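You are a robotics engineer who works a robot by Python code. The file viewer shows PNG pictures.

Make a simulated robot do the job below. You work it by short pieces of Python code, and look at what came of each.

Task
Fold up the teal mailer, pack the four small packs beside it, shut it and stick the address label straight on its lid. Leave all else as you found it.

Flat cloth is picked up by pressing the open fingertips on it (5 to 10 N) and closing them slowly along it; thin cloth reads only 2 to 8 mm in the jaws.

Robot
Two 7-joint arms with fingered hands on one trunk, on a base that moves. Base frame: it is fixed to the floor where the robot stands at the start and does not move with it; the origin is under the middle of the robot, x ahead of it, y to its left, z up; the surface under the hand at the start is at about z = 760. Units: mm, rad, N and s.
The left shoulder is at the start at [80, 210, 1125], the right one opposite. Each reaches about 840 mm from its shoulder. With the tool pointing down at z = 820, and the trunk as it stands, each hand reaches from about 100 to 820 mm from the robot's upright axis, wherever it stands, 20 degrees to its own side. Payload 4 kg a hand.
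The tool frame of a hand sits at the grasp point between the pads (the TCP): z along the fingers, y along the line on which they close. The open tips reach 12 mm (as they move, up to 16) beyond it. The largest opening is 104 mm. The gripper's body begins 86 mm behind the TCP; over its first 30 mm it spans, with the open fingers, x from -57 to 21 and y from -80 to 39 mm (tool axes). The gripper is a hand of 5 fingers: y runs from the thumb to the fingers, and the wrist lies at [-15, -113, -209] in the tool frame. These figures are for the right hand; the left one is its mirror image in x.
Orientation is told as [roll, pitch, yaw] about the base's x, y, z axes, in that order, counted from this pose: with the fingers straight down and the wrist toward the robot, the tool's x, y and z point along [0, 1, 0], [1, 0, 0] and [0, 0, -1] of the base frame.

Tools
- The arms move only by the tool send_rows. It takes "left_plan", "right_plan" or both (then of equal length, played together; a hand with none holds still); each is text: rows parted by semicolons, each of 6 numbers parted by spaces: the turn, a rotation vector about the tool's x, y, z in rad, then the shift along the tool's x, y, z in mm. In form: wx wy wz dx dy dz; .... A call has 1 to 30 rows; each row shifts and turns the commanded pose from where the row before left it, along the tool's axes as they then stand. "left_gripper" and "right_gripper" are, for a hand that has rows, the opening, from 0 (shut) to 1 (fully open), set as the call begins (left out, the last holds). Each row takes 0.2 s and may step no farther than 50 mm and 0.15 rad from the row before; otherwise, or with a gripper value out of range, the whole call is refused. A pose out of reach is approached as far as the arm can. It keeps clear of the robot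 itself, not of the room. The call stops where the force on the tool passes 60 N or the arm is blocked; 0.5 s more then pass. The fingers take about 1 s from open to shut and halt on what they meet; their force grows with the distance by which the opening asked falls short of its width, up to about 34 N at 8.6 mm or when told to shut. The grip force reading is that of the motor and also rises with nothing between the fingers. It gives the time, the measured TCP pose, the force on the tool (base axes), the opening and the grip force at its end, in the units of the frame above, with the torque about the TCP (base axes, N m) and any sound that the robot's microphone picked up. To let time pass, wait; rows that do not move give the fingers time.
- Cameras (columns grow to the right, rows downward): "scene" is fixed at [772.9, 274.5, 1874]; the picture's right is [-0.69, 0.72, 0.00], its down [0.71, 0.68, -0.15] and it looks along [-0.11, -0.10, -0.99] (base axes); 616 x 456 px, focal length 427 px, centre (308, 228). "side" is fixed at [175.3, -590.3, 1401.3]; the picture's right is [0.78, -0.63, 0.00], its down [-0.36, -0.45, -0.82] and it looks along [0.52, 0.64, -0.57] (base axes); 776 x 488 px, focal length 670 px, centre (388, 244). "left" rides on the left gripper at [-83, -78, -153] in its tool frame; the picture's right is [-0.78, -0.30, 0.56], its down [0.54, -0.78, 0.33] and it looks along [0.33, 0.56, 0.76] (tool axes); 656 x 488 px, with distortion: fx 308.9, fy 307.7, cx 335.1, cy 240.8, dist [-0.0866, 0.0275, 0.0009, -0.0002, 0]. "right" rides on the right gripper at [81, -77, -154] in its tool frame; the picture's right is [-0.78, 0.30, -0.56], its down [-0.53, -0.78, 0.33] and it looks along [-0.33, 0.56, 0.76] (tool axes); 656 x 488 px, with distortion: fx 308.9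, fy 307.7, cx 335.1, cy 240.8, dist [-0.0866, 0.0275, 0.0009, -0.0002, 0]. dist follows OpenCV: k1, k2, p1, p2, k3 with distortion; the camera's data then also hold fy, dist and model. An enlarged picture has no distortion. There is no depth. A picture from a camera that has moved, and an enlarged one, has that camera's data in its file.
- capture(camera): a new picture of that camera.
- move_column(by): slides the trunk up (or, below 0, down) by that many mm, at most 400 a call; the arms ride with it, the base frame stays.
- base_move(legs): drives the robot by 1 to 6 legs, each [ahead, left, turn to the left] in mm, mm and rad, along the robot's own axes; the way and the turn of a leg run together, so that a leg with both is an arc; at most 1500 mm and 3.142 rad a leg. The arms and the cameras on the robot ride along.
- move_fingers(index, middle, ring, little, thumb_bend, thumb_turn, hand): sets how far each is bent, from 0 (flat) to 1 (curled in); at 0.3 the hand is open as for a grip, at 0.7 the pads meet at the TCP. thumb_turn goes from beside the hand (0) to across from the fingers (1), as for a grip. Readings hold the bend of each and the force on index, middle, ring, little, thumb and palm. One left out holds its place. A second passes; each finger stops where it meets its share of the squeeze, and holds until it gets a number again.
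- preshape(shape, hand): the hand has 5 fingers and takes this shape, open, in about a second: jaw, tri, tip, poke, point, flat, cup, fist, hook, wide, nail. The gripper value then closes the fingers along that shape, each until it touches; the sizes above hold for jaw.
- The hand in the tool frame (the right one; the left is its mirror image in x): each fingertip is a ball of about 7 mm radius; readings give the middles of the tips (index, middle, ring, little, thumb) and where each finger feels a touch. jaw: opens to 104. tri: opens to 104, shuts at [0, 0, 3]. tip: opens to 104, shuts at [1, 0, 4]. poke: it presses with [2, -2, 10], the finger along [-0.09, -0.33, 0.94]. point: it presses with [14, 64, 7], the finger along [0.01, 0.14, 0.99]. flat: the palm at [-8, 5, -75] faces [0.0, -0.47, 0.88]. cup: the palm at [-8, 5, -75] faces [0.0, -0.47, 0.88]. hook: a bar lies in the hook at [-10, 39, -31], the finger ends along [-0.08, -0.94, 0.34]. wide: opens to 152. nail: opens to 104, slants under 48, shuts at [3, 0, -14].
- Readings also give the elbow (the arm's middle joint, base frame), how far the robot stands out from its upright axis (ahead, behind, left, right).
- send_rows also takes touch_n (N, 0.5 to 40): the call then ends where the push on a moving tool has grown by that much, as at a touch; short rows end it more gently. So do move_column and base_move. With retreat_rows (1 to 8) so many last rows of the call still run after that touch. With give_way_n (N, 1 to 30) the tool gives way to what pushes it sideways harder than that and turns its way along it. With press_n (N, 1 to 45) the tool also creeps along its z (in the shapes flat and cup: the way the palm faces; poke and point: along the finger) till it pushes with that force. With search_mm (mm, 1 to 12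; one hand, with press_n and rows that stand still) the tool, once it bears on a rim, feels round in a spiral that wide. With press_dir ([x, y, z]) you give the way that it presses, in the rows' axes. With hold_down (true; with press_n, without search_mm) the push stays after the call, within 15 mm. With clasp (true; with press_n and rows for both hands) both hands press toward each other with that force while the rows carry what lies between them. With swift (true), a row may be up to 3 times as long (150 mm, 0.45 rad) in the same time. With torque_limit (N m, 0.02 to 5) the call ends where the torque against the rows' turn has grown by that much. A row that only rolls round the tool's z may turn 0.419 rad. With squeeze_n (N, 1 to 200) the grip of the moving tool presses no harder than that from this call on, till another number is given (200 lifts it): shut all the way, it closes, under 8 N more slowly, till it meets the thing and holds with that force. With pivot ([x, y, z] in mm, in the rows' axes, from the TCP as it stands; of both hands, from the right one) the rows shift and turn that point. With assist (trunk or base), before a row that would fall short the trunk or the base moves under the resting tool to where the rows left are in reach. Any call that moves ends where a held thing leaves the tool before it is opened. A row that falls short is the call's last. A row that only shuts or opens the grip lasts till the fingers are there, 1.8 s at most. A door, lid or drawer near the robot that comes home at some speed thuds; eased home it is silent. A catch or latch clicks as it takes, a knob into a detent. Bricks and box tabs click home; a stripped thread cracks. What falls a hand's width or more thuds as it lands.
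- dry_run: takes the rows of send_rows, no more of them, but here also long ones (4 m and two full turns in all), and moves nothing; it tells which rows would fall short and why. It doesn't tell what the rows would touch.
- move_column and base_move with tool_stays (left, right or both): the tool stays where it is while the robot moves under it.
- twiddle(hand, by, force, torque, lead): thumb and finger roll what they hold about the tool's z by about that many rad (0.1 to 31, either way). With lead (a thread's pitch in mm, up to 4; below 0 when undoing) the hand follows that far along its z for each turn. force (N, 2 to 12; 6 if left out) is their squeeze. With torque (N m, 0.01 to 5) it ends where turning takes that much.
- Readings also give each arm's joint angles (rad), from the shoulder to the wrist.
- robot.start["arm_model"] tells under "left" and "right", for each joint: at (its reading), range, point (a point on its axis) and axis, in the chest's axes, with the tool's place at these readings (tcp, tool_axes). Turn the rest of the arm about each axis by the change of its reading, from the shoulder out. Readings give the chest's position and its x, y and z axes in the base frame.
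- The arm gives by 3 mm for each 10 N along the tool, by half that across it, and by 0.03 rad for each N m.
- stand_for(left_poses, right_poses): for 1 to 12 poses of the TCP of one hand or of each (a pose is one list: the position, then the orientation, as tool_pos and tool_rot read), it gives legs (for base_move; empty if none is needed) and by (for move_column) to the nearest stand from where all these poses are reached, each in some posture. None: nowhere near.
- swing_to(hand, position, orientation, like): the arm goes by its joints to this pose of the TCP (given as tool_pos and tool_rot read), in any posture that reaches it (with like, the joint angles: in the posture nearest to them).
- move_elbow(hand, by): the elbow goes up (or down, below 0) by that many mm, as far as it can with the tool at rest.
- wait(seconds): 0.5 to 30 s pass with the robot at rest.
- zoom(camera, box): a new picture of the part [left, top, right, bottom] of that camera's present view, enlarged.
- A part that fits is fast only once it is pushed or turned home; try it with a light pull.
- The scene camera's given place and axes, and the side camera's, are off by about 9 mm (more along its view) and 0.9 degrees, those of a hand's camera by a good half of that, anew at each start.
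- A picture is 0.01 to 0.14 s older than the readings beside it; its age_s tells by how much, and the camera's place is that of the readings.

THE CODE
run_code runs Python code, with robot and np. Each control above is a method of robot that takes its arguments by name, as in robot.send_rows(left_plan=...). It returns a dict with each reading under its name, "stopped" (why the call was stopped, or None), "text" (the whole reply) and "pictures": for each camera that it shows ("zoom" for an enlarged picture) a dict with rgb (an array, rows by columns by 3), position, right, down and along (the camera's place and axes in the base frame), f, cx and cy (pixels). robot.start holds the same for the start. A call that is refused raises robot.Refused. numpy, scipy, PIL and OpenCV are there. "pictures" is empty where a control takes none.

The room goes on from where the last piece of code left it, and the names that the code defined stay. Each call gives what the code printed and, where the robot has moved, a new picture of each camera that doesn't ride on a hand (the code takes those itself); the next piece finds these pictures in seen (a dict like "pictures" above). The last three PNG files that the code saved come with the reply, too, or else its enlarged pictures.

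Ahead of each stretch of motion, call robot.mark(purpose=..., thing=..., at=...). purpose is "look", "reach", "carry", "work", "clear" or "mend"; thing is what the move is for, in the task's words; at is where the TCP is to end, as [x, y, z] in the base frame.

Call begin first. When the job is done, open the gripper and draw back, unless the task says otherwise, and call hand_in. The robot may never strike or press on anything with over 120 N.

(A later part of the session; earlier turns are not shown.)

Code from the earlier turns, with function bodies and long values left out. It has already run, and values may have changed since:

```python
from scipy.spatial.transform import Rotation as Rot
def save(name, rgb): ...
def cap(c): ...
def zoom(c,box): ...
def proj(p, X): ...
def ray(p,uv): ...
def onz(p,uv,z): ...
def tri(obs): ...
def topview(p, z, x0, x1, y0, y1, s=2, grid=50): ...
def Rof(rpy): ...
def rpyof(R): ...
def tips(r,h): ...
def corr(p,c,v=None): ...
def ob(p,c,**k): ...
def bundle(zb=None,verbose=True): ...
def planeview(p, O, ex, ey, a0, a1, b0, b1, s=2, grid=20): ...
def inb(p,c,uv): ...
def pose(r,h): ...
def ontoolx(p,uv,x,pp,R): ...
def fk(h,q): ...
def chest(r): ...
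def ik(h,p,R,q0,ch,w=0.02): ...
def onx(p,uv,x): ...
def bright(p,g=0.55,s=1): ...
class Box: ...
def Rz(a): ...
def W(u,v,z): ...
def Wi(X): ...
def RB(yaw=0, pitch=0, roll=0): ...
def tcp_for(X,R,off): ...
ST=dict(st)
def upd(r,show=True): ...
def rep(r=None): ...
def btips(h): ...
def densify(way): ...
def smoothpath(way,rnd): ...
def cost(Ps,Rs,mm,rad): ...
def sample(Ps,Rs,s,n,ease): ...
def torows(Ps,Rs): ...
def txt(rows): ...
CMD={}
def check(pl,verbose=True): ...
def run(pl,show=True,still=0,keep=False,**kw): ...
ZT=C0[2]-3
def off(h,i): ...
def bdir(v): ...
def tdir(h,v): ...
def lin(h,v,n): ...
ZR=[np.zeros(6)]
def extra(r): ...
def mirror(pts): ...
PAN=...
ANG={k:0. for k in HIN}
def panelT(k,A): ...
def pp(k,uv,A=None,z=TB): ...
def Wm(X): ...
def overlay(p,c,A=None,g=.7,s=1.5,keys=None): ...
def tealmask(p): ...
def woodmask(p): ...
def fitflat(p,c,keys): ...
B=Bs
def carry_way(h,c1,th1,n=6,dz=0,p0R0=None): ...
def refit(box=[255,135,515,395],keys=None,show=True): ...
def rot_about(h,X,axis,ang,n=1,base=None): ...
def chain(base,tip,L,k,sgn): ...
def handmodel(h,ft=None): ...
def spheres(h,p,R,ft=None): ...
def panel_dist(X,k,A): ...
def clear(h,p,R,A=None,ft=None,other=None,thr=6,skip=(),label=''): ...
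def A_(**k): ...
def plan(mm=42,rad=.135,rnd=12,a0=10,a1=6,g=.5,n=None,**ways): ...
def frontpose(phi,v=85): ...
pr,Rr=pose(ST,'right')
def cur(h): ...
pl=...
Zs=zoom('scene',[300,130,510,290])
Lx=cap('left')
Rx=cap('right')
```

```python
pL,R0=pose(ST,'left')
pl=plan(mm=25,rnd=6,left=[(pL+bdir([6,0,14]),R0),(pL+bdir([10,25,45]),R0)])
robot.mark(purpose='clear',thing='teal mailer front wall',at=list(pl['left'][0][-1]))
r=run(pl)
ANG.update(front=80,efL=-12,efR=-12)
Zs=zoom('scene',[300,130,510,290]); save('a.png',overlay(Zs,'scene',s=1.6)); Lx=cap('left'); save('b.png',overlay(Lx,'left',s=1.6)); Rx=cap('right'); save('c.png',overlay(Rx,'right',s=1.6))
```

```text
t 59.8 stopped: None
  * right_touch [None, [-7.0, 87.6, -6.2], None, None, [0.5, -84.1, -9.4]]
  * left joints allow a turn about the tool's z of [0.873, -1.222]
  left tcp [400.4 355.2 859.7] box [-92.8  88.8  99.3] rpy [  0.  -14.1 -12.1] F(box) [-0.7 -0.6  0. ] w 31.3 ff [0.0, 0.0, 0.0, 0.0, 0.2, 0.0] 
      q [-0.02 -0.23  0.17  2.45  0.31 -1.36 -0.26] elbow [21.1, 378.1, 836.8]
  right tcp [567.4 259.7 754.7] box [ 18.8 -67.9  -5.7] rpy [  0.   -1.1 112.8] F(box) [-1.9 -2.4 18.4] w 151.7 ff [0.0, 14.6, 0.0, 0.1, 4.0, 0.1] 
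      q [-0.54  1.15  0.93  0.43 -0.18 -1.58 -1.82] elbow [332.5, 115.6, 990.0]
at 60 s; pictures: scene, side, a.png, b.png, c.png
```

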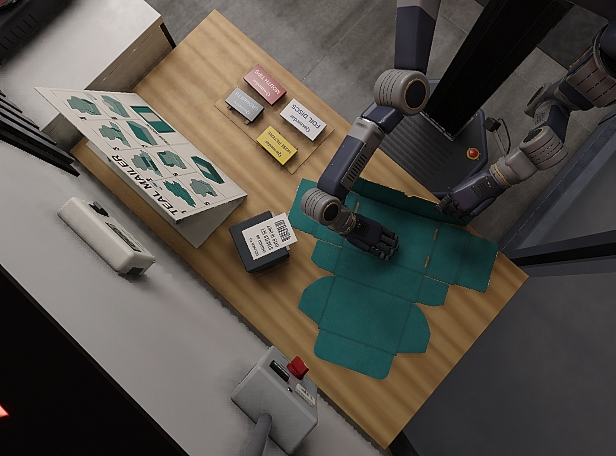

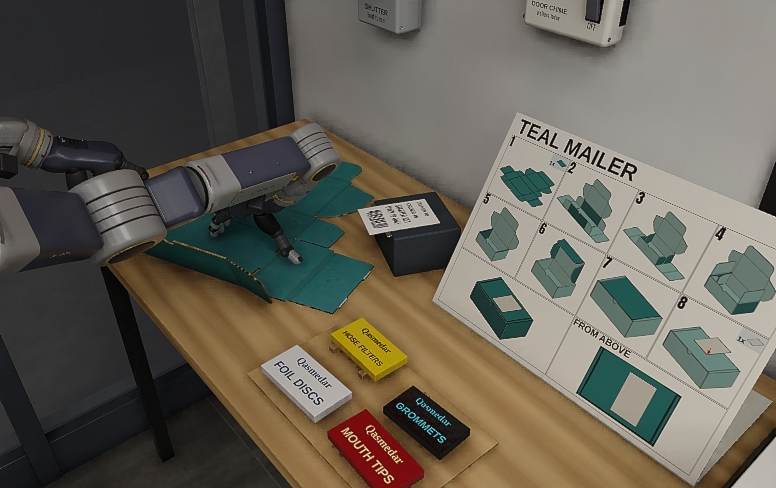

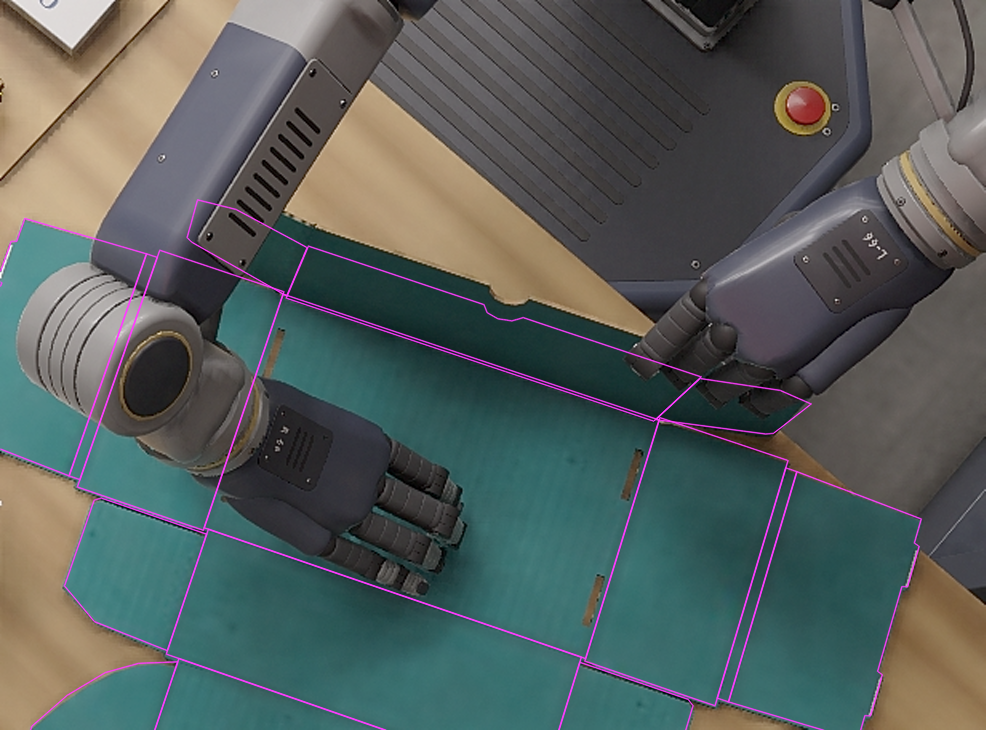

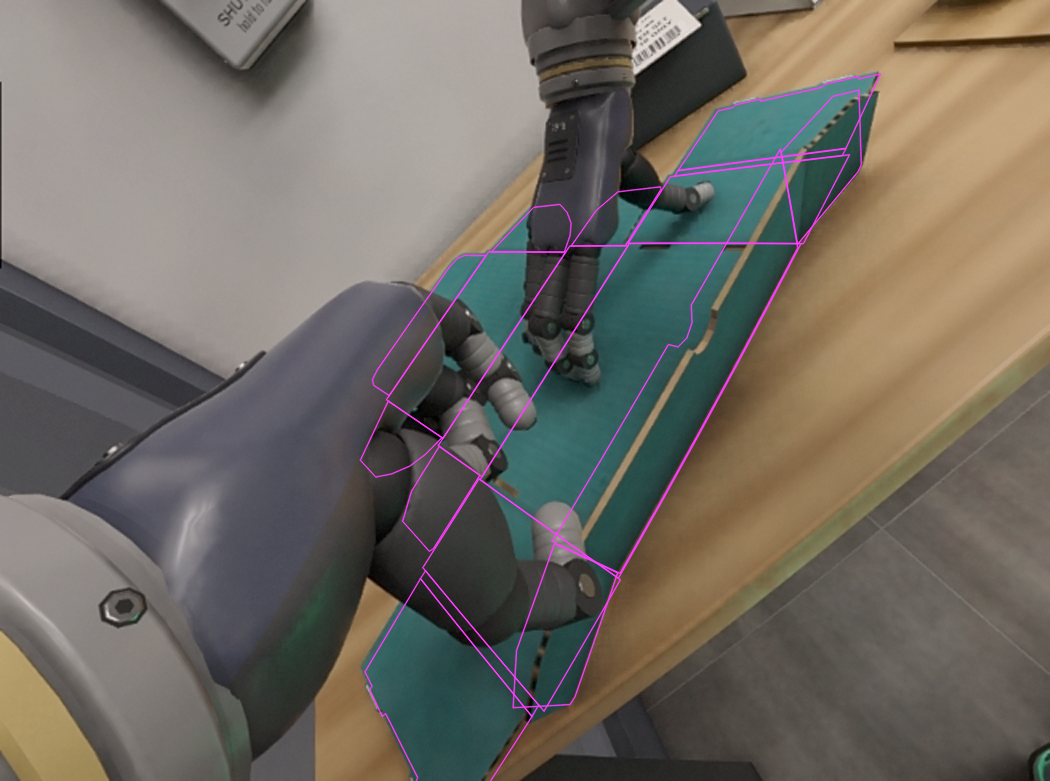

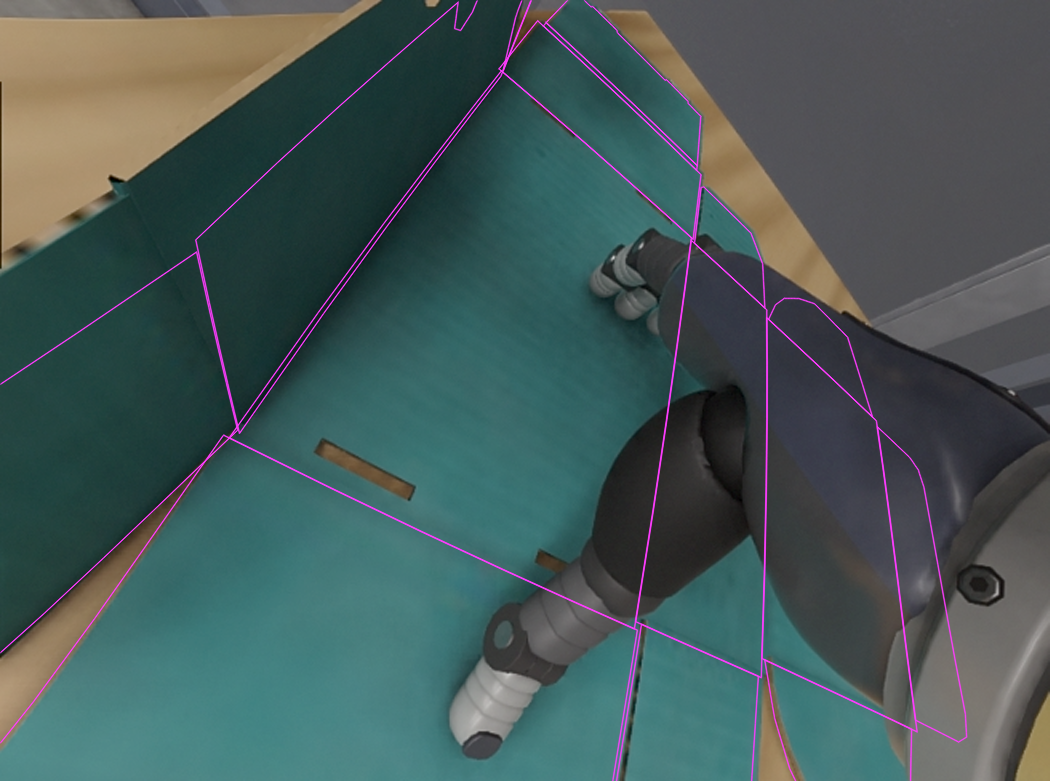

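```python
ANG.update(front=72,efL=-12,efR=-12)
robot.mark(purpose='reach',thing='teal mailer back wall',at=list(W(190,190,30)))
r=upd(robot.move_fingers(index=.25,middle=.25,ring=.25,little=.2,thumb_bend=0,thumb_turn=0,hand='left'),False)
print(r['left_fingertips'],r['left_bend'],r['left_shape'],btips('left'))
Lx=cap('left'); save('b.png',bright(Lx,.7,1.4)); Zs=zoom('scene',[410,150,530,240]); Zd=zoom('side',[20,100,200,220])
```

```text
[[-6.1, 32.9, -1.4], [11.0, 19.8, -13.7], [26.9, 12.3, -20.9], [39.1, 7.6, -32.7], [-28.1, -75.9, -7.9]] [0.53, 0.71, 0.74, 0.76, 0.05, 0.81] fingers [[ -71.2   64.8  108.2]
 [ -73.5   87.9  116.9]
 [ -71.1  106.   122.1]
 [ -69.8  120.2  132.4]
 [-170.1  111.4   88.2]]
at 61 s; pictures: scene, side, b.png
```

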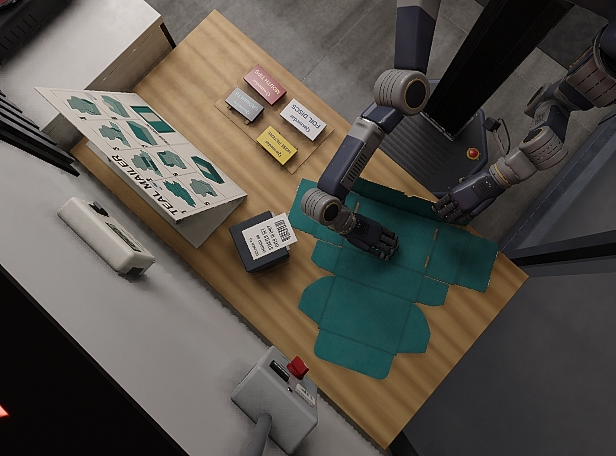

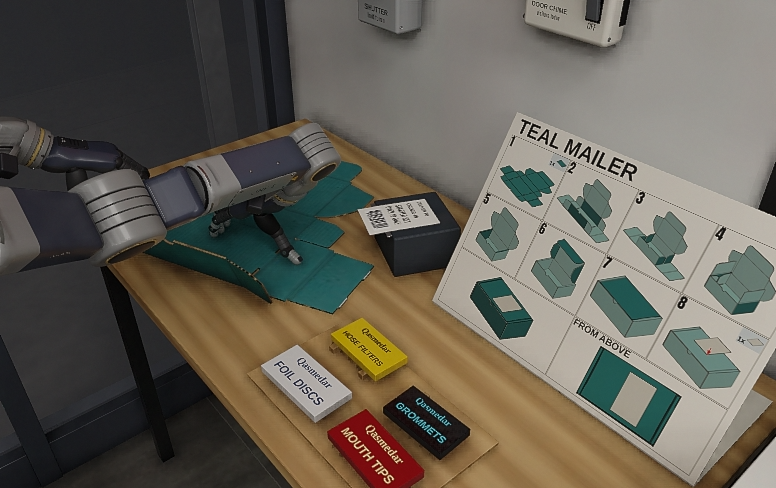

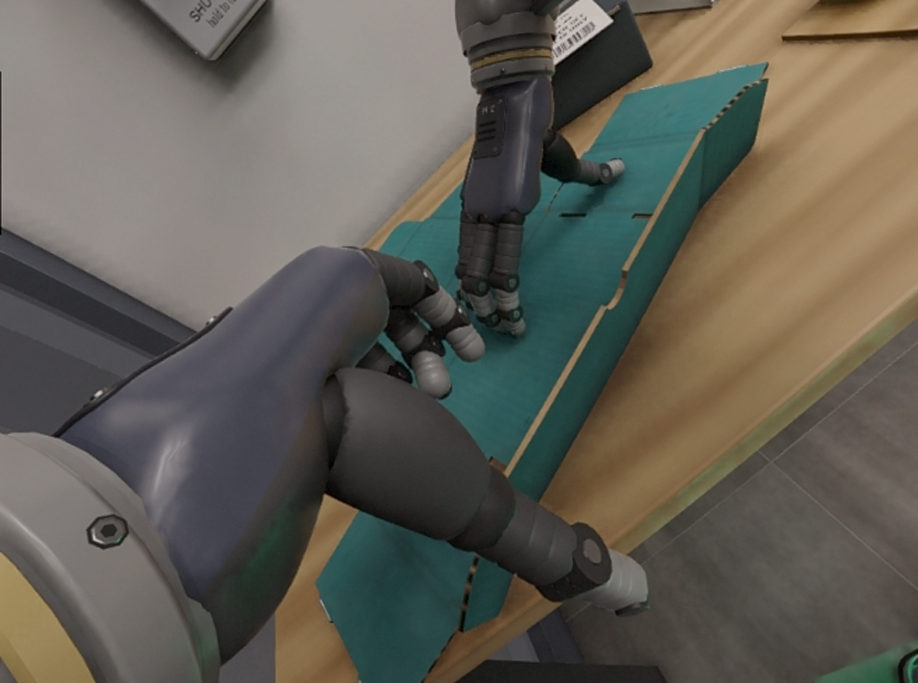

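```python
def Rback(phi,sig,psi=0,delta=20):
    f,s,dl=np.radians([phi,sig,delta]); er=np.array([np.cos(f),0,np.sin(f)]); n=np.array([-np.sin(f),0,np.cos(f)]); v=np.array([0,1.,0])
    d=-v*np.cos(s)-n*np.sin(s); m=n*np.cos(s)-v*np.sin(s)
    y=d*np.sin(dl)-m*np.cos(dl); z=d*np.cos(dl)+m*np.sin(dl); R=np.stack([np.cross(y,z),y,z],1)
    return Rz(B.th)@Rot.from_rotvec(n*np.radians(-psi)).as_matrix()@R
FT=[[-6,66,-2],[10.6,67,-1],[28,67,-4],[43,66,-24],[-85,-20,-45]]
oM=np.array(FT[1],float)
Rl=Rback(0,45); pLt=tcp_for(W(190,205,55),Rl,oM)
pL,R0=pose(ST,'left'); Rm=R0@Rot.from_rotvec(Rot.from_matrix(R0.T@Rl).as_rotvec()*.5).as_matrix()
wl=[(pL+bdir([15,25,40]),R0),(W(50,190,140),Rm),(pLt,Rl)]
pr,Rr=cur('right')
wr=[(pr+[0,0,25],Rr),(W(-10,-50,105),RB(60,0)),(W(-78,14,108),RB(8,8)),(W(-80,14,80),RB(0,8)),(W(-79,14,38),RB(0,8))]
pl=plan(left=wl,right=wr,rnd=10); check(pl)
FR=[[6,38,5],[-11,38,5],[-27,39,0],[-43,39,-14],[0,-39,4]]
for i in range(0,len(pl['left'][0]),2):
    a=(pl['left'][0][i],pl['left'][1][i]); b=(pl['right'][0][i],pl['right'][1][i])
    clear('left',*a,ft=FT,other=b,label='L%d'%i); clear('right',*b,ft=FR if i>4 else None,other=a,label='   R%d'%i)
```

```text
left 23 rows; max err 0.1 0.0 elbow ymax 567.0 wrist ymax 679.0 elbow zmin 825.0 q end [ 0.75  1.12 -0.47  0.76  0.93 -1.78  1.68]
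right 23 rows; max err 0.0 0.0 elbow ymax 207.0 wrist ymax 220.0 elbow zmin 857.0 q end [-1.64  0.51  1.    1.71 -0.52 -1.19  0.08]
every row is in reach
left fingertips at the last pose, as now bent (base frame): [[631.0, 574.0, 848.0], [614.0, 573.0, 865.0], [596.0, 570.0, 875.0], [582.0, 572.0, 884.0], [667.0, 547.0, 949.0]]
right fingertips at the last pose, as now bent (base frame): [[513.0, 331.0, 819.0], [520.0, 316.0, 818.0], [527.0, 300.0, 822.0], [526.0, 281.0, 841.0], [365.0, 255.0, 799.0]]
L0 hands 92 (index_tip-index) {}
   R0 hands 112 (index-index_tip) {'index/base': -3, 'index_tip/base': -7, 'middle/base': -3, 'middle_tip/base': -7, 'ringf/base': 2, 'ringf_tip/base': -5, 'thumb/oR': 4, 'thumb_tip/oR': -4, 'index/table': 0, 'index_tip/table': -6, 'middle/table': 0, 'middle_tip/table': -7, 'ringf/table': 4, 'ringf_tip/table': -2, 'thumb_tip/table': -2}
L2 hands 106 (index_tip-index) {}
   R2 hands 124 (index-index_tip) {}
L4 hands 91 (index_tip-middle) {}
   R4 hands 107 (index-index_tip) {}
L6 hands 98 (index_tip-index) {}
   R6 hands 127 (index-index_tip) {}
L8 hands 91 (thumb_tip-index) {}
   R8 hands 144 (index-thumb_tip) {}
L10 hands 107 (thumb-index) {}
   R10 hands 130 (index-thumb_tip) {}
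L12 hands 124 (thumb-index) {}
   R12 hands 127 (index-thumb_tip) {}
L14 hands 149 (thumb-index) {}
   R14 hands 137 (index-thumb_tip) {}
L16 hands 188 (thumb-index_tip) {}
   R16 hands 171 (index-thumb_tip) {}
L18 hands 236 (thumb-index) {}
   R18 hands 221 (index-thumb_tip) {}
L20 hands 239 (ringf_tip-index_tip) {'wrist/GLASS': -4}
   R20 hands 251 (index-little_tip) {}
L22 hands 238 (ringf_tip-index_tip) {'wrist/GLASS': -13}
   R22 hands 258 (index-little_tip) {}
at 61 s; pictures: scene, side
```

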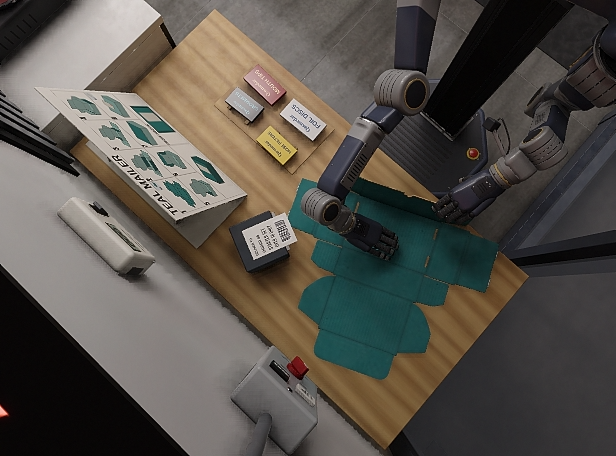

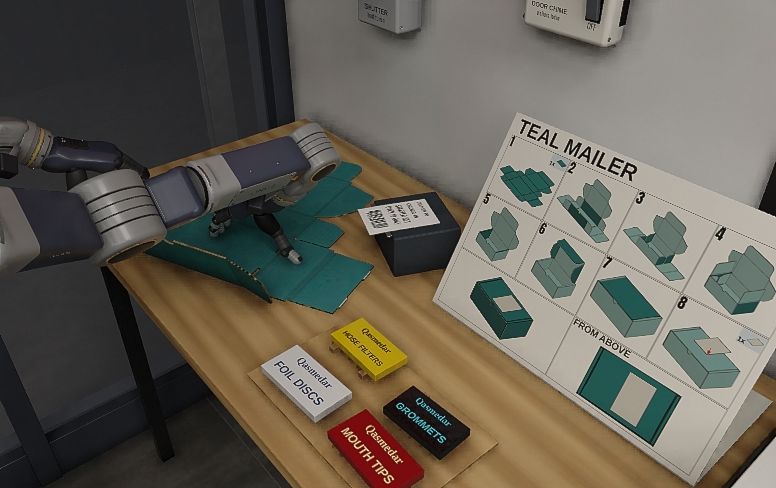

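```python
Rl=Rback(0,53); pLt=tcp_for(W(168,194,26),Rl,oM)
Rm=R0@Rot.from_rotvec(Rot.from_matrix(R0.T@Rl).as_rotvec()*.5).as_matrix()
wl=[(pL+bdir([15,25,40]),R0),(W(40,170,140),Rm),(pLt+bdir([-15,-5,35]),Rl),(pLt,Rl)]
wr=[(pr+[0,0,25],Rr),(W(-10,-50,105),RB(60,0)),(W(-78,14,108),RB(8,8)),(W(-80,14,80),RB(0,8)),(W(-79,14,38),RB(0,8))]
pl=plan(left=wl,right=wr,rnd=10); check(pl)
for i in range(12,len(pl['left'][0]),2):
    a=(pl['left'][0][i],pl['left'][1][i]); b=(pl['right'][0][i],pl['right'][1][i]); clear('left',*a,ft=FT,other=b,label='L%d'%i)
rowsL=torows(*pl['left']); rowsR=torows(*pl['right'])
robot.mark(purpose='reach',thing='teal mailer front wall and lid',at=list(wr[-1][0]))
k=4
r=upd(robot.send_rows(left_plan=txt(rowsL[:k]),right_plan=txt(rowsR[:k])),False); print(r['left_fingertips'],r['left_bend'])
r=upd(robot.send_rows(left_plan=txt(rowsL[k:]),right_plan=txt(rowsR[k:]),right_gripper=.5)); CMD.clear()
print(r['left_fingertips'],r['left_bend'],r['right_fingertips'],r['stands out']); print(btips('left'),btips('right'))
Lx=cap('left'); save('b.png',overlay(Lx,'left',s=1.4)); Rx=cap('right'); save('c.png',overlay(Rx,'right',s=1.4))
```

```text
left 23 rows; max err 0.1 0.0 elbow ymax 564.0 wrist ymax 627.0 elbow zmin 825.0 q end [ 0.77  1.03 -0.63  0.93  0.9  -1.76  1.82]
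right 23 rows; max err 0.0 0.0 elbow ymax 207.0 wrist ymax 220.0 elbow zmin 857.0 q end [-1.64  0.51  1.    1.71 -0.52 -1.19  0.08]
every row is in reach
left fingertips at the last pose, as now bent (base frame): [[617.0, 551.0, 817.0], [601.0, 548.0, 835.0], [584.0, 543.0, 846.0], [571.0, 545.0, 855.0], [659.0, 512.0, 912.0]]
right fingertips at the last pose, as now bent (base frame): [[513.0, 331.0, 819.0], [520.0, 316.0, 818.0], [527.0, 300.0, 822.0], [526.0, 281.0, 841.0], [365.0, 255.0, 799.0]]
L12 hands 101 (thumb-index) {}
L14 hands 125 (thumb-index) {}
L16 hands 162 (thumb-index_tip) {}
L18 hands 203 (thenar-index) {}
L20 hands 204 (ringf_tip-index_tip) {}
L22 hands 215 (ringf_tip-index_tip) {}
[[-6.1, 66.6, 0.5], [11.1, 68.6, 3.1], [28.6, 60.2, -2.1], [43.9, 49.8, -17.5], [-107.6, -46.9, -88.7]] [0.25, 0.25, 0.3, 0.4, 0.01, 0.04]
t 67.9 stopped: None
  * left joints allow a turn about the tool's z of [2.793, -0.698]
  * right joints allow a turn about the tool's z of [2.793, -2.094]
  left tcp [619.6 532.4 843.6] box [180.4 157.9  83.2] rpy [ -0.1  57.1 114.4] F(box) [-0.5 -0.4 -1.1] w 160.4 ff [0.0, 0.0, 0.0, 0.0, 0.0, 0.0] 
      q [ 0.6   0.96 -0.2   0.95  0.54 -1.88  1.69] elbow [302.2, 516.3, 938.9]
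  right tcp [444.  290.4 794.2] box [-80.4  11.7  33.8] rpy [-0.1 -7.4 25.2] F(box) [ 0.  -0.4 -0.3] w 77.1 ff [0.0, 0.1, 0.0, 0.0, 0.0, 0.1] 
      q [-1.81  0.72  1.36  1.73 -0.62 -1.06 -0.16] elbow [45.9, 146.2, 896.8]
[[-6.1, 66.6, 0.5], [11.1, 68.6, 3.1], [29.0, 67.4, -2.0], [45.7, 63.9, -23.8], [-106.8, -46.6, -89.7]] [0.25, 0.25, 0.25, 0.18, 0.0, 0.04] [[5.4, 45.0, 4.0], [-11.6, 44.8, 4.2], [-27.2, 46.0, -0.1], [-42.9, 46.0, -13.6], [0.9, -45.7, 3.2]] [678.0, 270.0, 511.0, 294.0]
[[186.7 193.6  27. ]
 [169.5 192.6  23.8]
 [151.6 196.3  27.6]
 [135.  212.7  42.4]
 [287.3 207.5 171.1]] [[ -35.3   17.4   35.6]
 [ -35.3    0.4   35.4]
 [ -34.6  -15.2   39.9]
 [ -36.2  -30.9   53.3]
 [-125.3   12.2   24.7]]
at 68 s; pictures: scene, side, b.png, c.png
```

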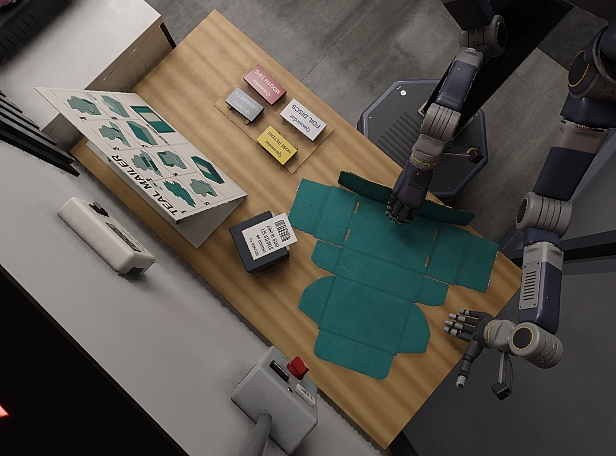

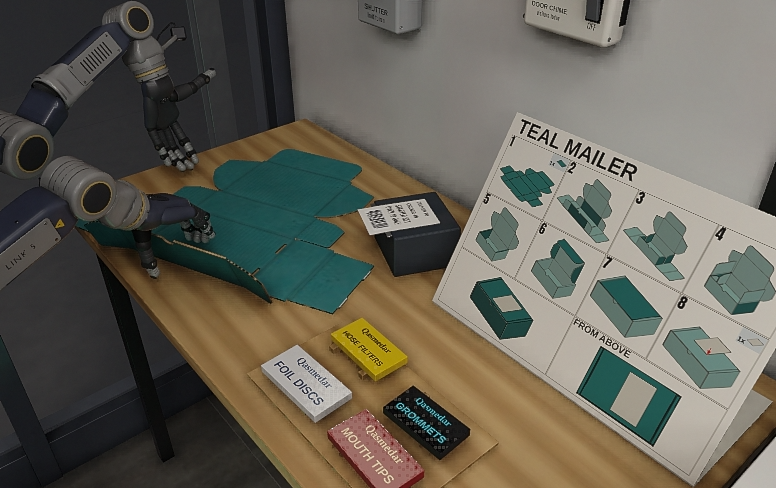

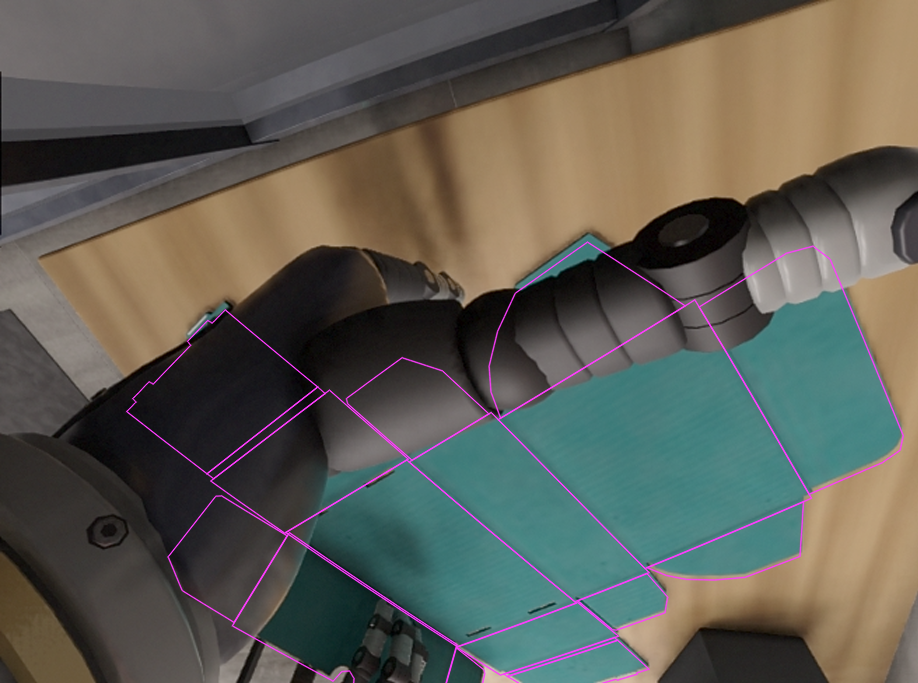

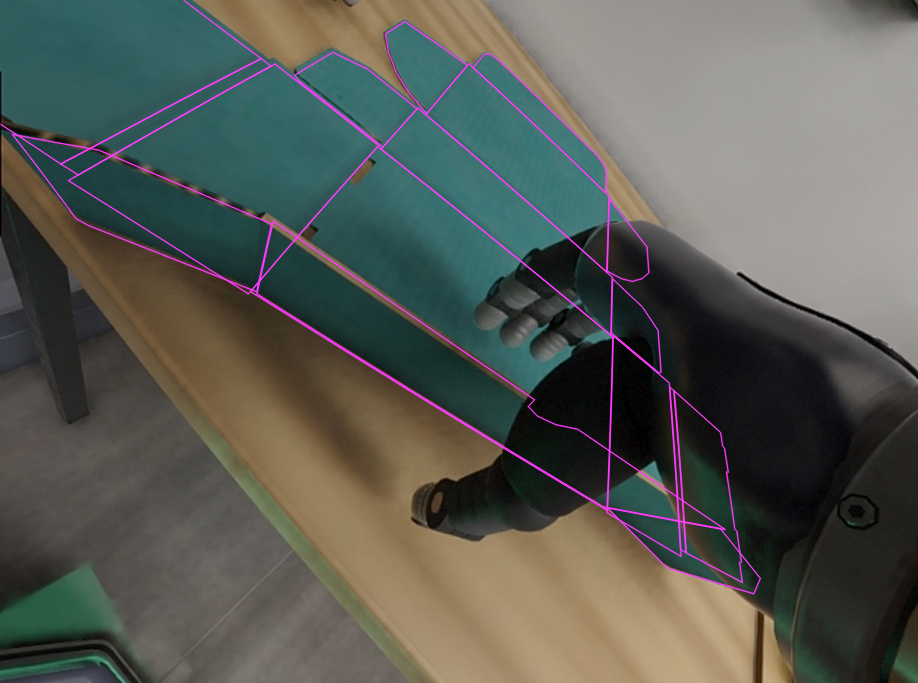

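```python
robot.mark(purpose='reach',thing='teal mailer front wall',at=list(pose(ST,'right')[0]))
r=upd(robot.send_rows(right_plan=txt(ZR*1),right_gripper=0,squeeze_n=22)); print(btips('right'),r['right_finger_force'])
ANG['front']=80
refit(keys=[k for k in PAN if k not in('front','efL','efR')],show=False)
Rx=cap('right'); save('c.png',overlay(Rx,'right',s=1.4))
```

```text
t 71.2 stopped: None
  * left_mean force [-0.03, -0.01, 0.1]
  * right_mean force [0.15, -0.1, 0.01]
  * right_touch [[4.7, -2.5, 4.3], [-12.0, -2.2, 3.7], [-28.7, -2.1, 1.5], None, [0.1, -4.7, 0.7]]
  * right joints allow a turn about the tool's z of [2.793, -2.094]
  left tcp [619.6 532.4 843.6] box [180.4 157.9  83.2] rpy [ -0.1  57.1 114.4] F(box) [-0.3 -0.9  0.1] w 160.4 ff [0.1, 0.1, 0.1, 0.0, 0.0, 0.0] 
      q [ 0.6   0.96 -0.2   0.95  0.54 -1.88  1.69] elbow [302.2, 516.3, 938.9]
  right tcp [444.  290.5 794.1] box [-80.3  11.7  33.7] rpy [-0.2 -7.4 25.3] F(box) [-0.5  0.4  0.2] w 2.4 ff [7.4, 2.0, 3.9, 0.0, 13.1, 0.1] 
      q [-1.81  0.72  1.36  1.73 -0.62 -1.06 -0.16] elbow [45.9, 146.2, 896.8]
[[-77.3  16.7  30.5]
 [-76.5   0.7  33. ]
 [-77.4 -16.   33.6]
 [-39.6 -30.5  51.4]
 [-89.5  11.9  30.7]] 21.8
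fit [519.1 312.2] 24.76 median 1.26 1751
at 71 s; pictures: scene, side, c.png
```

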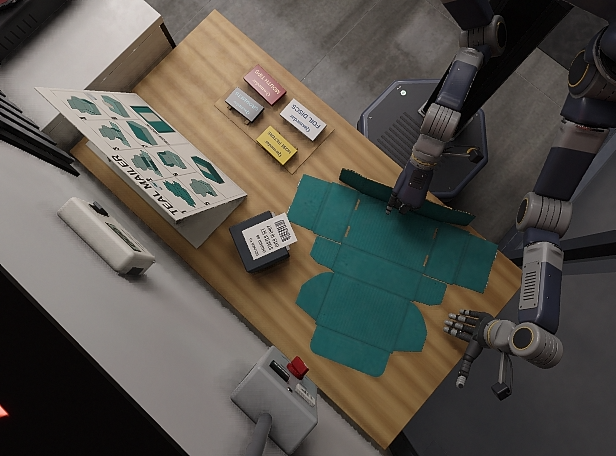

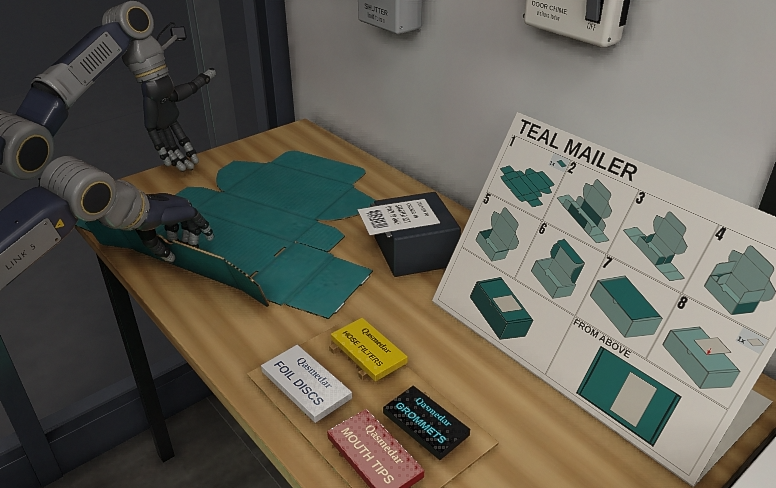

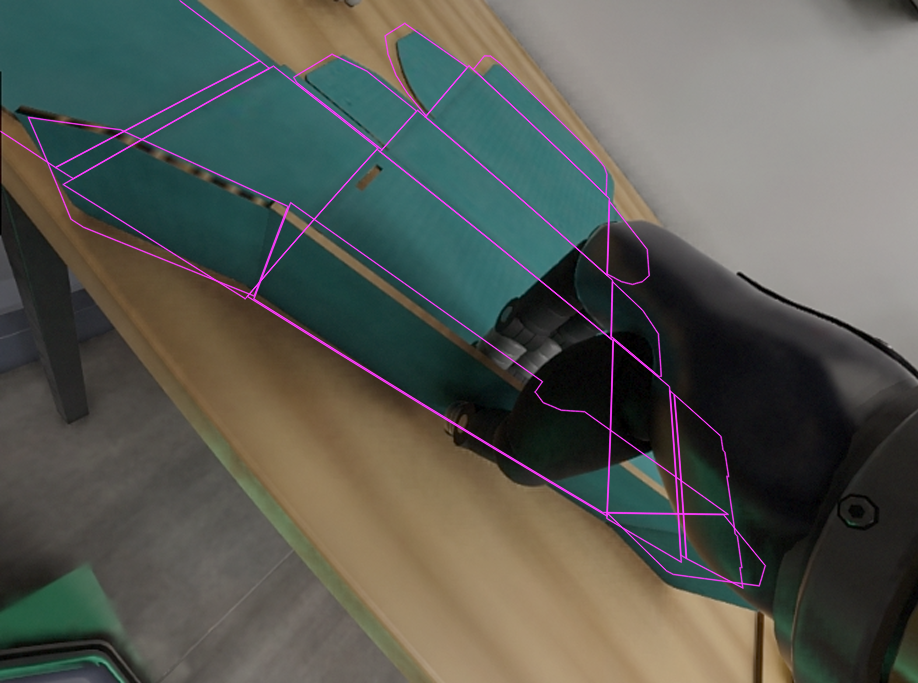

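```python
refit(keys=[k for k in PAN if k not in('front','efL','efR')],show=False)
G0=pose(ST,'right'); sh=np.array([497,308,ZT])-B.c
ax=bdir([1,0,0]); wr=rot_about('right',W(0,-160,0),ax,8.5,n=4)
wr=[(p+sh*t,R) for (p,R),t in zip(wr,[0.05,.25,.6,1])]
robot.mark(purpose='work',thing='teal mailer, tipped to reach under its lid',at=list(wr[-1][0]))
r=run(plan(mm=10,rad=.05,rnd=3,right=wr)); B.c=B.c+sh; G1=(G0[0]+sh,G0[1])
Rx=cap('right'); save('c.png',bright(Rx,.7,1.4)); Z8=zoom('side',[110,110,400,310]); print(btips('left'))
```

```text
fit [519.  309.6] 23.18 median 1.24 1751
t 72.9 stopped: None
  * right_touch [[6.1, -1.5, 3.8], [-10.0, -3.2, 2.9], [-26.7, -4.7, -0.4], None, [0.3, -5.1, 1.9]]
  * right joints allow a turn about the tool's z of [3.142, -1.745]
  left tcp [619.5 532.5 843.7] box [180.1 165.4  83.3] rpy [ -0.1  57.1 114.4] F(box) [-0.4  0.8 -0.1] w 160.4 ff [0.0, 0.0, 0.1, 0.0, 0.1, 0.1] 
      q [ 0.6   0.96 -0.2   0.95  0.54 -1.88  1.69] elbow [302.2, 516.3, 938.9]
  right tcp [423.5 284.1 818.7] box [-97.8  14.2  58.3] rpy [ 8.2 -7.6 23.9] F(box) [-0.6  0.1 -1.2] w 0.5 ff [10.7, 3.6, 3.9, 0.1, 18.2, 0.1] 
      q [-1.86  0.72  1.41  1.87 -0.46 -1.16 -0.19] elbow [33.8, 143.1, 898.0]
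[[206.3 194.   27.1]
 [189.1 192.5  23.9]
 [171.1 195.8  27.7]
 [154.  211.8  42.5]
 [306.5 210.7 171.2]]
at 73 s; pictures: scene, side, c.png
```

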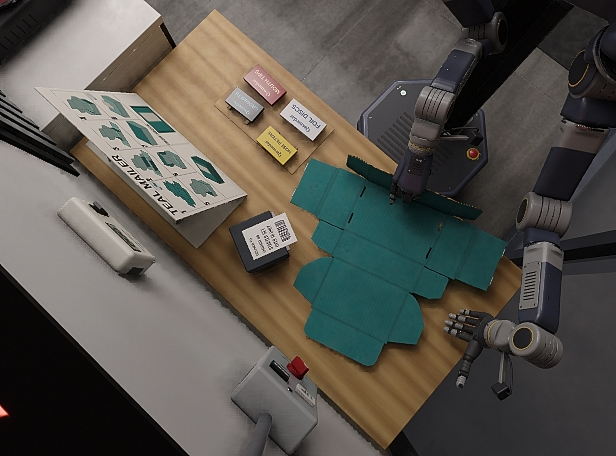

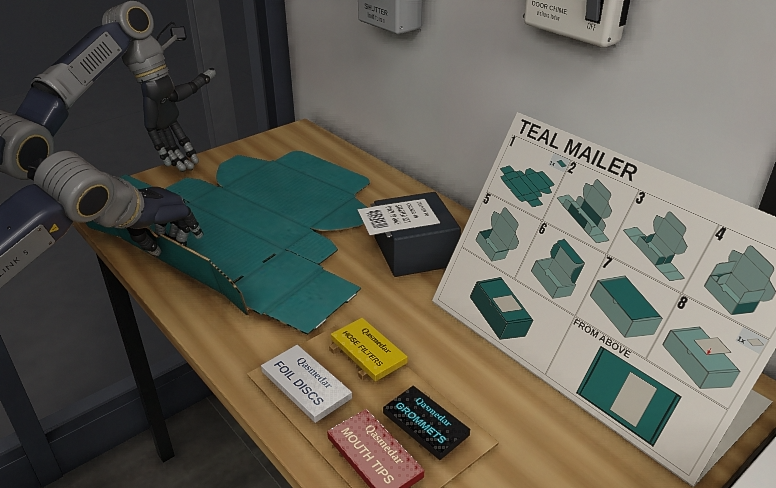

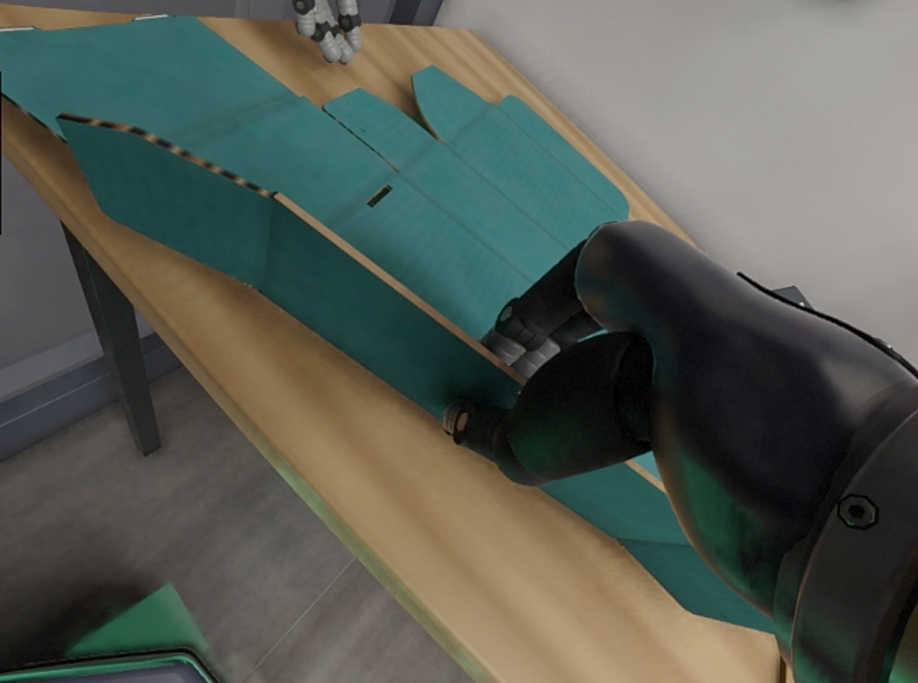

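```python
Zs=zoom('scene',[275,140,525,380]); Zd=zoom('side',[130,125,390,340]); Zr=zoom('right',[180,0,460,200])
```

```text
at 73 s; pictures: 162_zoom.png, 163_zoom.png, 164_zoom.png
```

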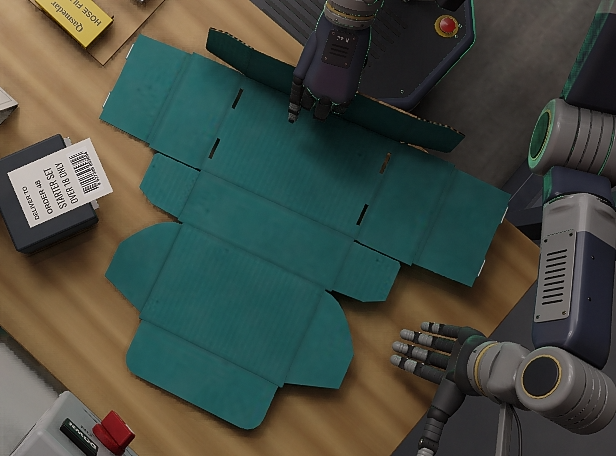

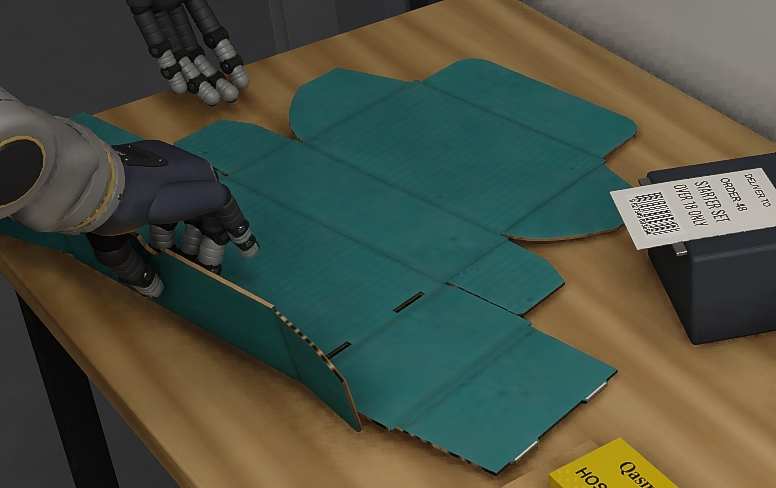

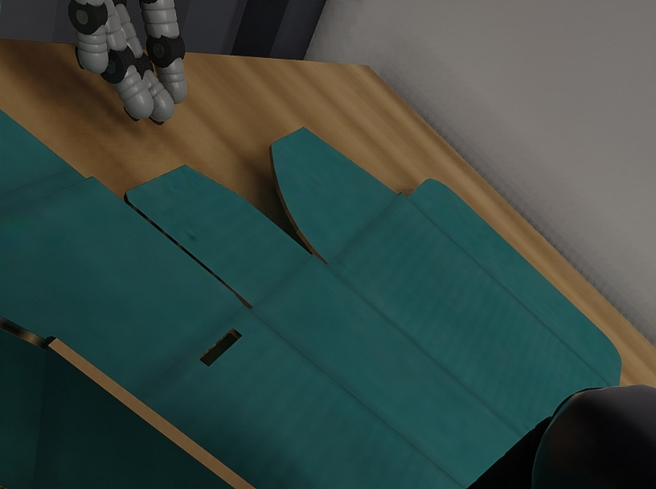

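```python
cs,cd,cr=corr(Zs,'scene'),corr(Zd,'side'),corr(Zr,'right')
for n,obs in {'dust front':[(cs,(338,389)),(cd,(336,68)),(cr,(305,127))],'dust rear':[(cs,(354,355)),(cd,(299,87)),(cr,(271,146))],'ear':[(cs,(386,301)),(cd,(220,120)),(cr,(185,165))],'lid cor':[(cs,(281,386)),(cd,(417,80)),(cr,(402,193))],'V':[(cs,(326,291)),(cr,(327,264))],'LB':[(cs,(361,215)),(cr,(221,347))],'RB':[(cs,(214,149)),(cd,(408,302))],'RF':[(cs,(237,99)),(cd,(336,351))],'RIn':[(cs,(140,35)),(cd,(496,471))],'RIf':[(cs,(100,118)),(cd,(617,370))],'lidR':[(cs,(141,319)),(cd,(604,161))]}.items():
    X,e=tri(obs); print(n,X.round(1),Wi(X).round(1),e)
```

```text
dust front [687.8 538.7 788.5] [266.2 137.   28. ] [array([ 0.3, -0.4]), array([1.2, 0.2]), array([-0.8, -1.1])]
dust rear [643.1 524.4 789.2] [219.4 141.4  28.7] [array([-0.7,  0. ]), array([-0.5,  1.2]), array([-0.1, -2.9])]
ear [563.5 507.7 792.9] [139.7 157.4  32.4] [array([-0.6, -0. ]), array([-0.3, -0.2]), array([-1. , -0.5])]
lid cor [736.4 485.3 782. ] [289.8  68.7  21.6] [array([0. , 0.2]), array([-0.4,  0.8]), array([ 0.8, -0.7])]
V [606.5 444.1 784.9] [154.2  82.   24.4] [array([-0.8, -0.3]), array([-1.5, -1.6])]
LB [500.8 411.9 789.8] [44.3 94.  29.3] [array([0.6, 0.2]), array([1.6, 1.5])]
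RB [567.2 210.3 773.1] [  26.1 -117.4   12.7] [array([ 0.4, -0.1]), array([0.9, 0. ])]
RF [496.7 185.5 778.1] [ -48.5 -112.5   17.7] [array([-0.2,  0.1]), array([-0.4, -0. ])]
RIn [520.8  25.5 769.6] [ -89.3 -269.1    9.1] [array([ 0., -0.]), array([ 0., -0.])]
RIf [643.5  66.1 763.4] [  39.5 -280.1    3. ] [array([-0.3,  0.1]), array([-0.6,  0. ])]
lidR [801.2 296.1 763.8] [ 274.9 -130.7    3.4] [array([-0.3,  0.1]), array([-0.5,  0. ])]
at 73 s; pictures: none, as the robot has not moved
```

```python
p0,R0=pose(ST,'right'); wr=rot_about('right',p0,[0,0,1],6,n=2); wr=[(p+np.array([0,3,0])*t,R) for (p,R),t in zip(wr,(.5,1))]
G1=(G1[0]+[0,3,0],Rz(np.radians(6))@G1[1])
B.c=np.array([495,309,ZT]); B.th=np.radians(25.4)
FT=None; oM=off('left',1)
Rl=Rback(0,50); tg=(tcp_for(W(215,178,11),Rl,oM),Rl); clear('left',*tg)
robot.mark(purpose='work',thing='teal mailer, tipped to reach under its lid',at=list(wr[-1][0]))
r=run(plan(mm=10,rad=.03,rnd=3,right=wr,left=[tg])); print(btips('left'))
Zs=zoom('scene',[275,140,525,380]); Zd=zoom('side',[130,125,390,340]); Zr=zoom('right',[180,0,460,200])
```

```text
hands 290 (little_tip-index) {'middle_tip/dL': 6, 'middle_tip/table': 4}
t 74.2 stopped: None
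  * right_touch [[7.0, 0.0, 5.1], [-10.1, -2.7, 1.1], [-25.9, -5.8, 0.3], None, [0.8, -3.9, 1.4]]
  * left joints allow a turn about the tool's z of [2.618, -0.524]
  * right joints allow a turn about the tool's z of [3.316, -3.665]
  left tcp [635.9 538.1 832.3] box [225.5 146.5  71.9] rpy [  0.4  60.2 115.6] F(box) [-0.1  0.4  0.3] w 160.4 ff [0.1, 0.1, 0.0, 0.0, 0.1, 0.0] 
      q [ 0.59  1.   -0.17  0.82  0.56 -1.8   1.65] elbow [308.2, 520.7, 948.9]
  right tcp [423.4 285.7 818.6] box [-74.7   9.7  58.2] rpy [ 8.6 -7.8 30.1] F(box) [-1.2 -0.5 -1. ] w 0.4 ff [13.4, 3.0, 2.4, 0.1, 18.8, 0.0] 
      q [-1.8   0.69  1.39  1.87 -0.34 -1.22 -0.31] elbow [47.3, 140.2, 891.6]
[[231.6 179.2  13.8]
 [214.3 178.   10.8]
 [196.5 181.9  14.5]
 [179.9 199.1  28.4]
 [332.8 200.8 156.5]]
at 74 s; pictures: scene, side, 166_zoom.png, 167_zoom.png, 168_zoom.png
```

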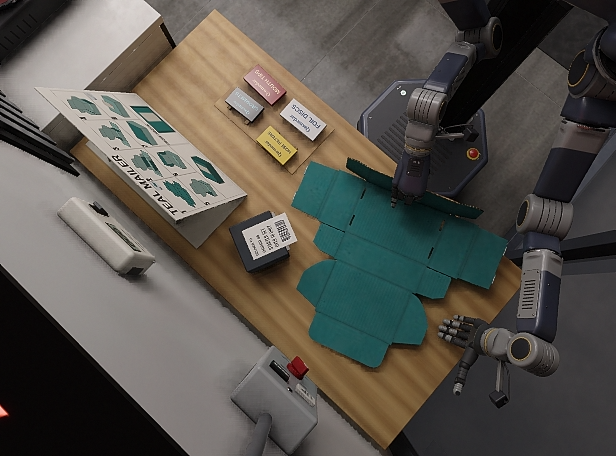

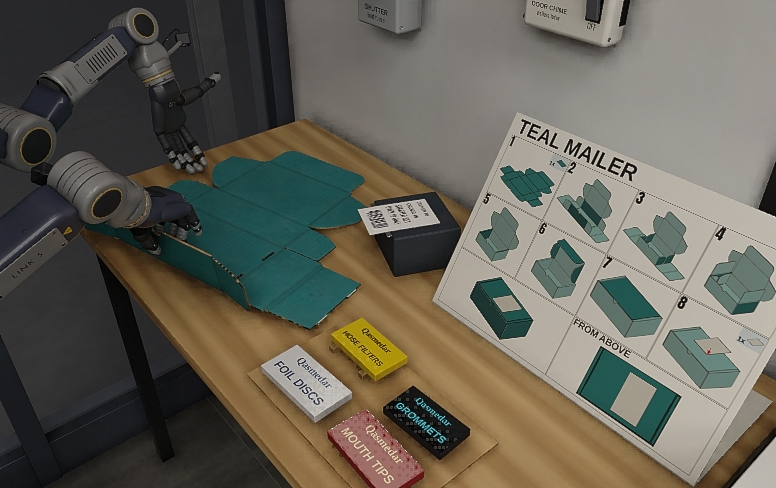

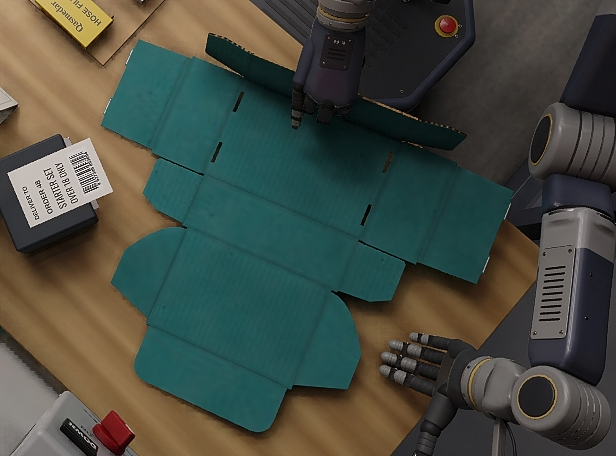

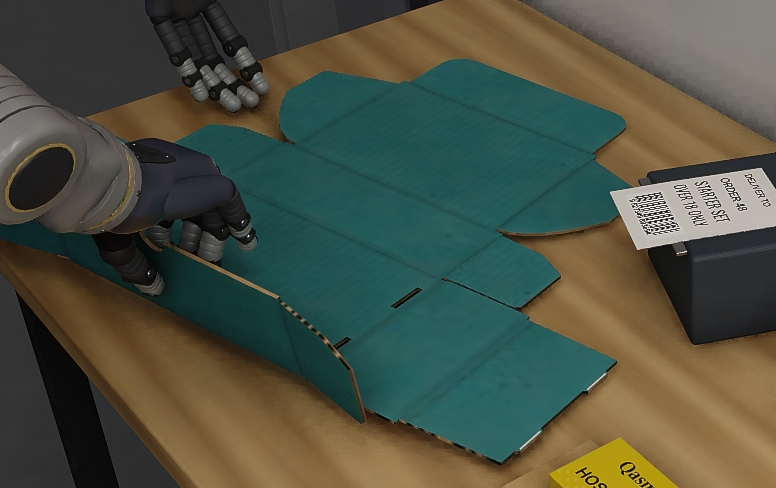

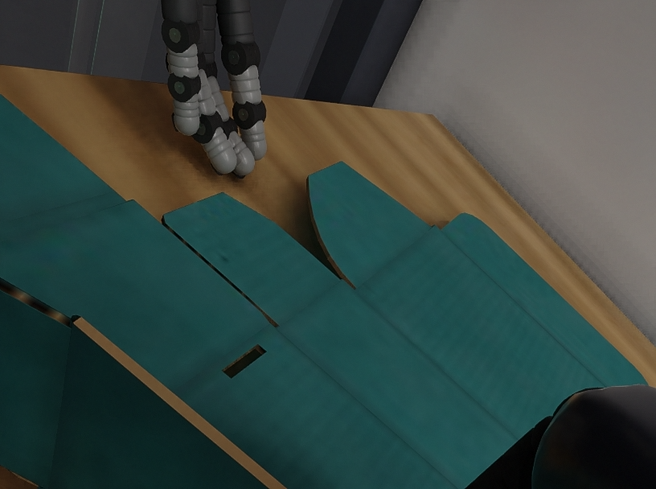

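```python
cs,cd,cr=corr(Zs,'scene'),corr(Zd,'side'),corr(Zr,'right'); T_={}
for n,obs in {'dust front':[(cs,(347,389)),(cd,(323,71)),(cr,(341,161))],'dust rear':[(cs,(361,355)),(cd,(287,90)),(cr,(308,178))],'ear':[(cs,(392,301)),(cd,(211,124)),(cr,(221,192))],'V':[(cs,(331,291)),(cr,(356,290))],'LB':[(cs,(366,215)),(cr,(244,361))],'RB':[(cs,(217,152)),(cd,(405,298))],'RF':[(cs,(238,102)),(cd,(336,347))],'RIn':[(cs,(139,40)),(cd,(502,461))],'RIf':[(cs,(101,125)),(cd,(616,360))],'lidR':[(cs,(147,324)),(cd,(594,158))]}.items():
    X,e=tri(obs); T_[n]=X; print(n,X.round(1),Wi(X).round(1))
d=T_['LB']-T_['RB']; print('heading',np.degrees(np.arctan2(-d[0],d[1])),'roll',np.degrees(np.arcsin(d[2]/213)))
```

```text
dust front [679.4 548.5 784.6] [269.3 137.3  24.1]
dust rear [635.7 532.4 785.6] [223.  141.5  25.1]
ear [557.2 514.8 788.4] [144.5 159.3  27.9]
V [601.3 450.1 782.3] [156.5  81.9  21.9]
LB [495.7 416.7 787.9] [46.9 97.  27.5]
RB [567.7 215.9 773.3] [  25.8 -115.3   12.8]
RF [498.8 189.4 778.2] [ -47.9 -109.7   17.7]
RIn [527.6  29.6 771.1] [ -90.4 -266.4   10.7]
RIf [649.3  74.3 764.2] [  38.7 -278.2    3.7]
lidR [799.7 306.9 762.3] [ 274.4 -132.6    1.8]
heading 19.716471265870275 roll 3.935190754232262
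at 74 s; pictures: none, as the robot has not moved
```

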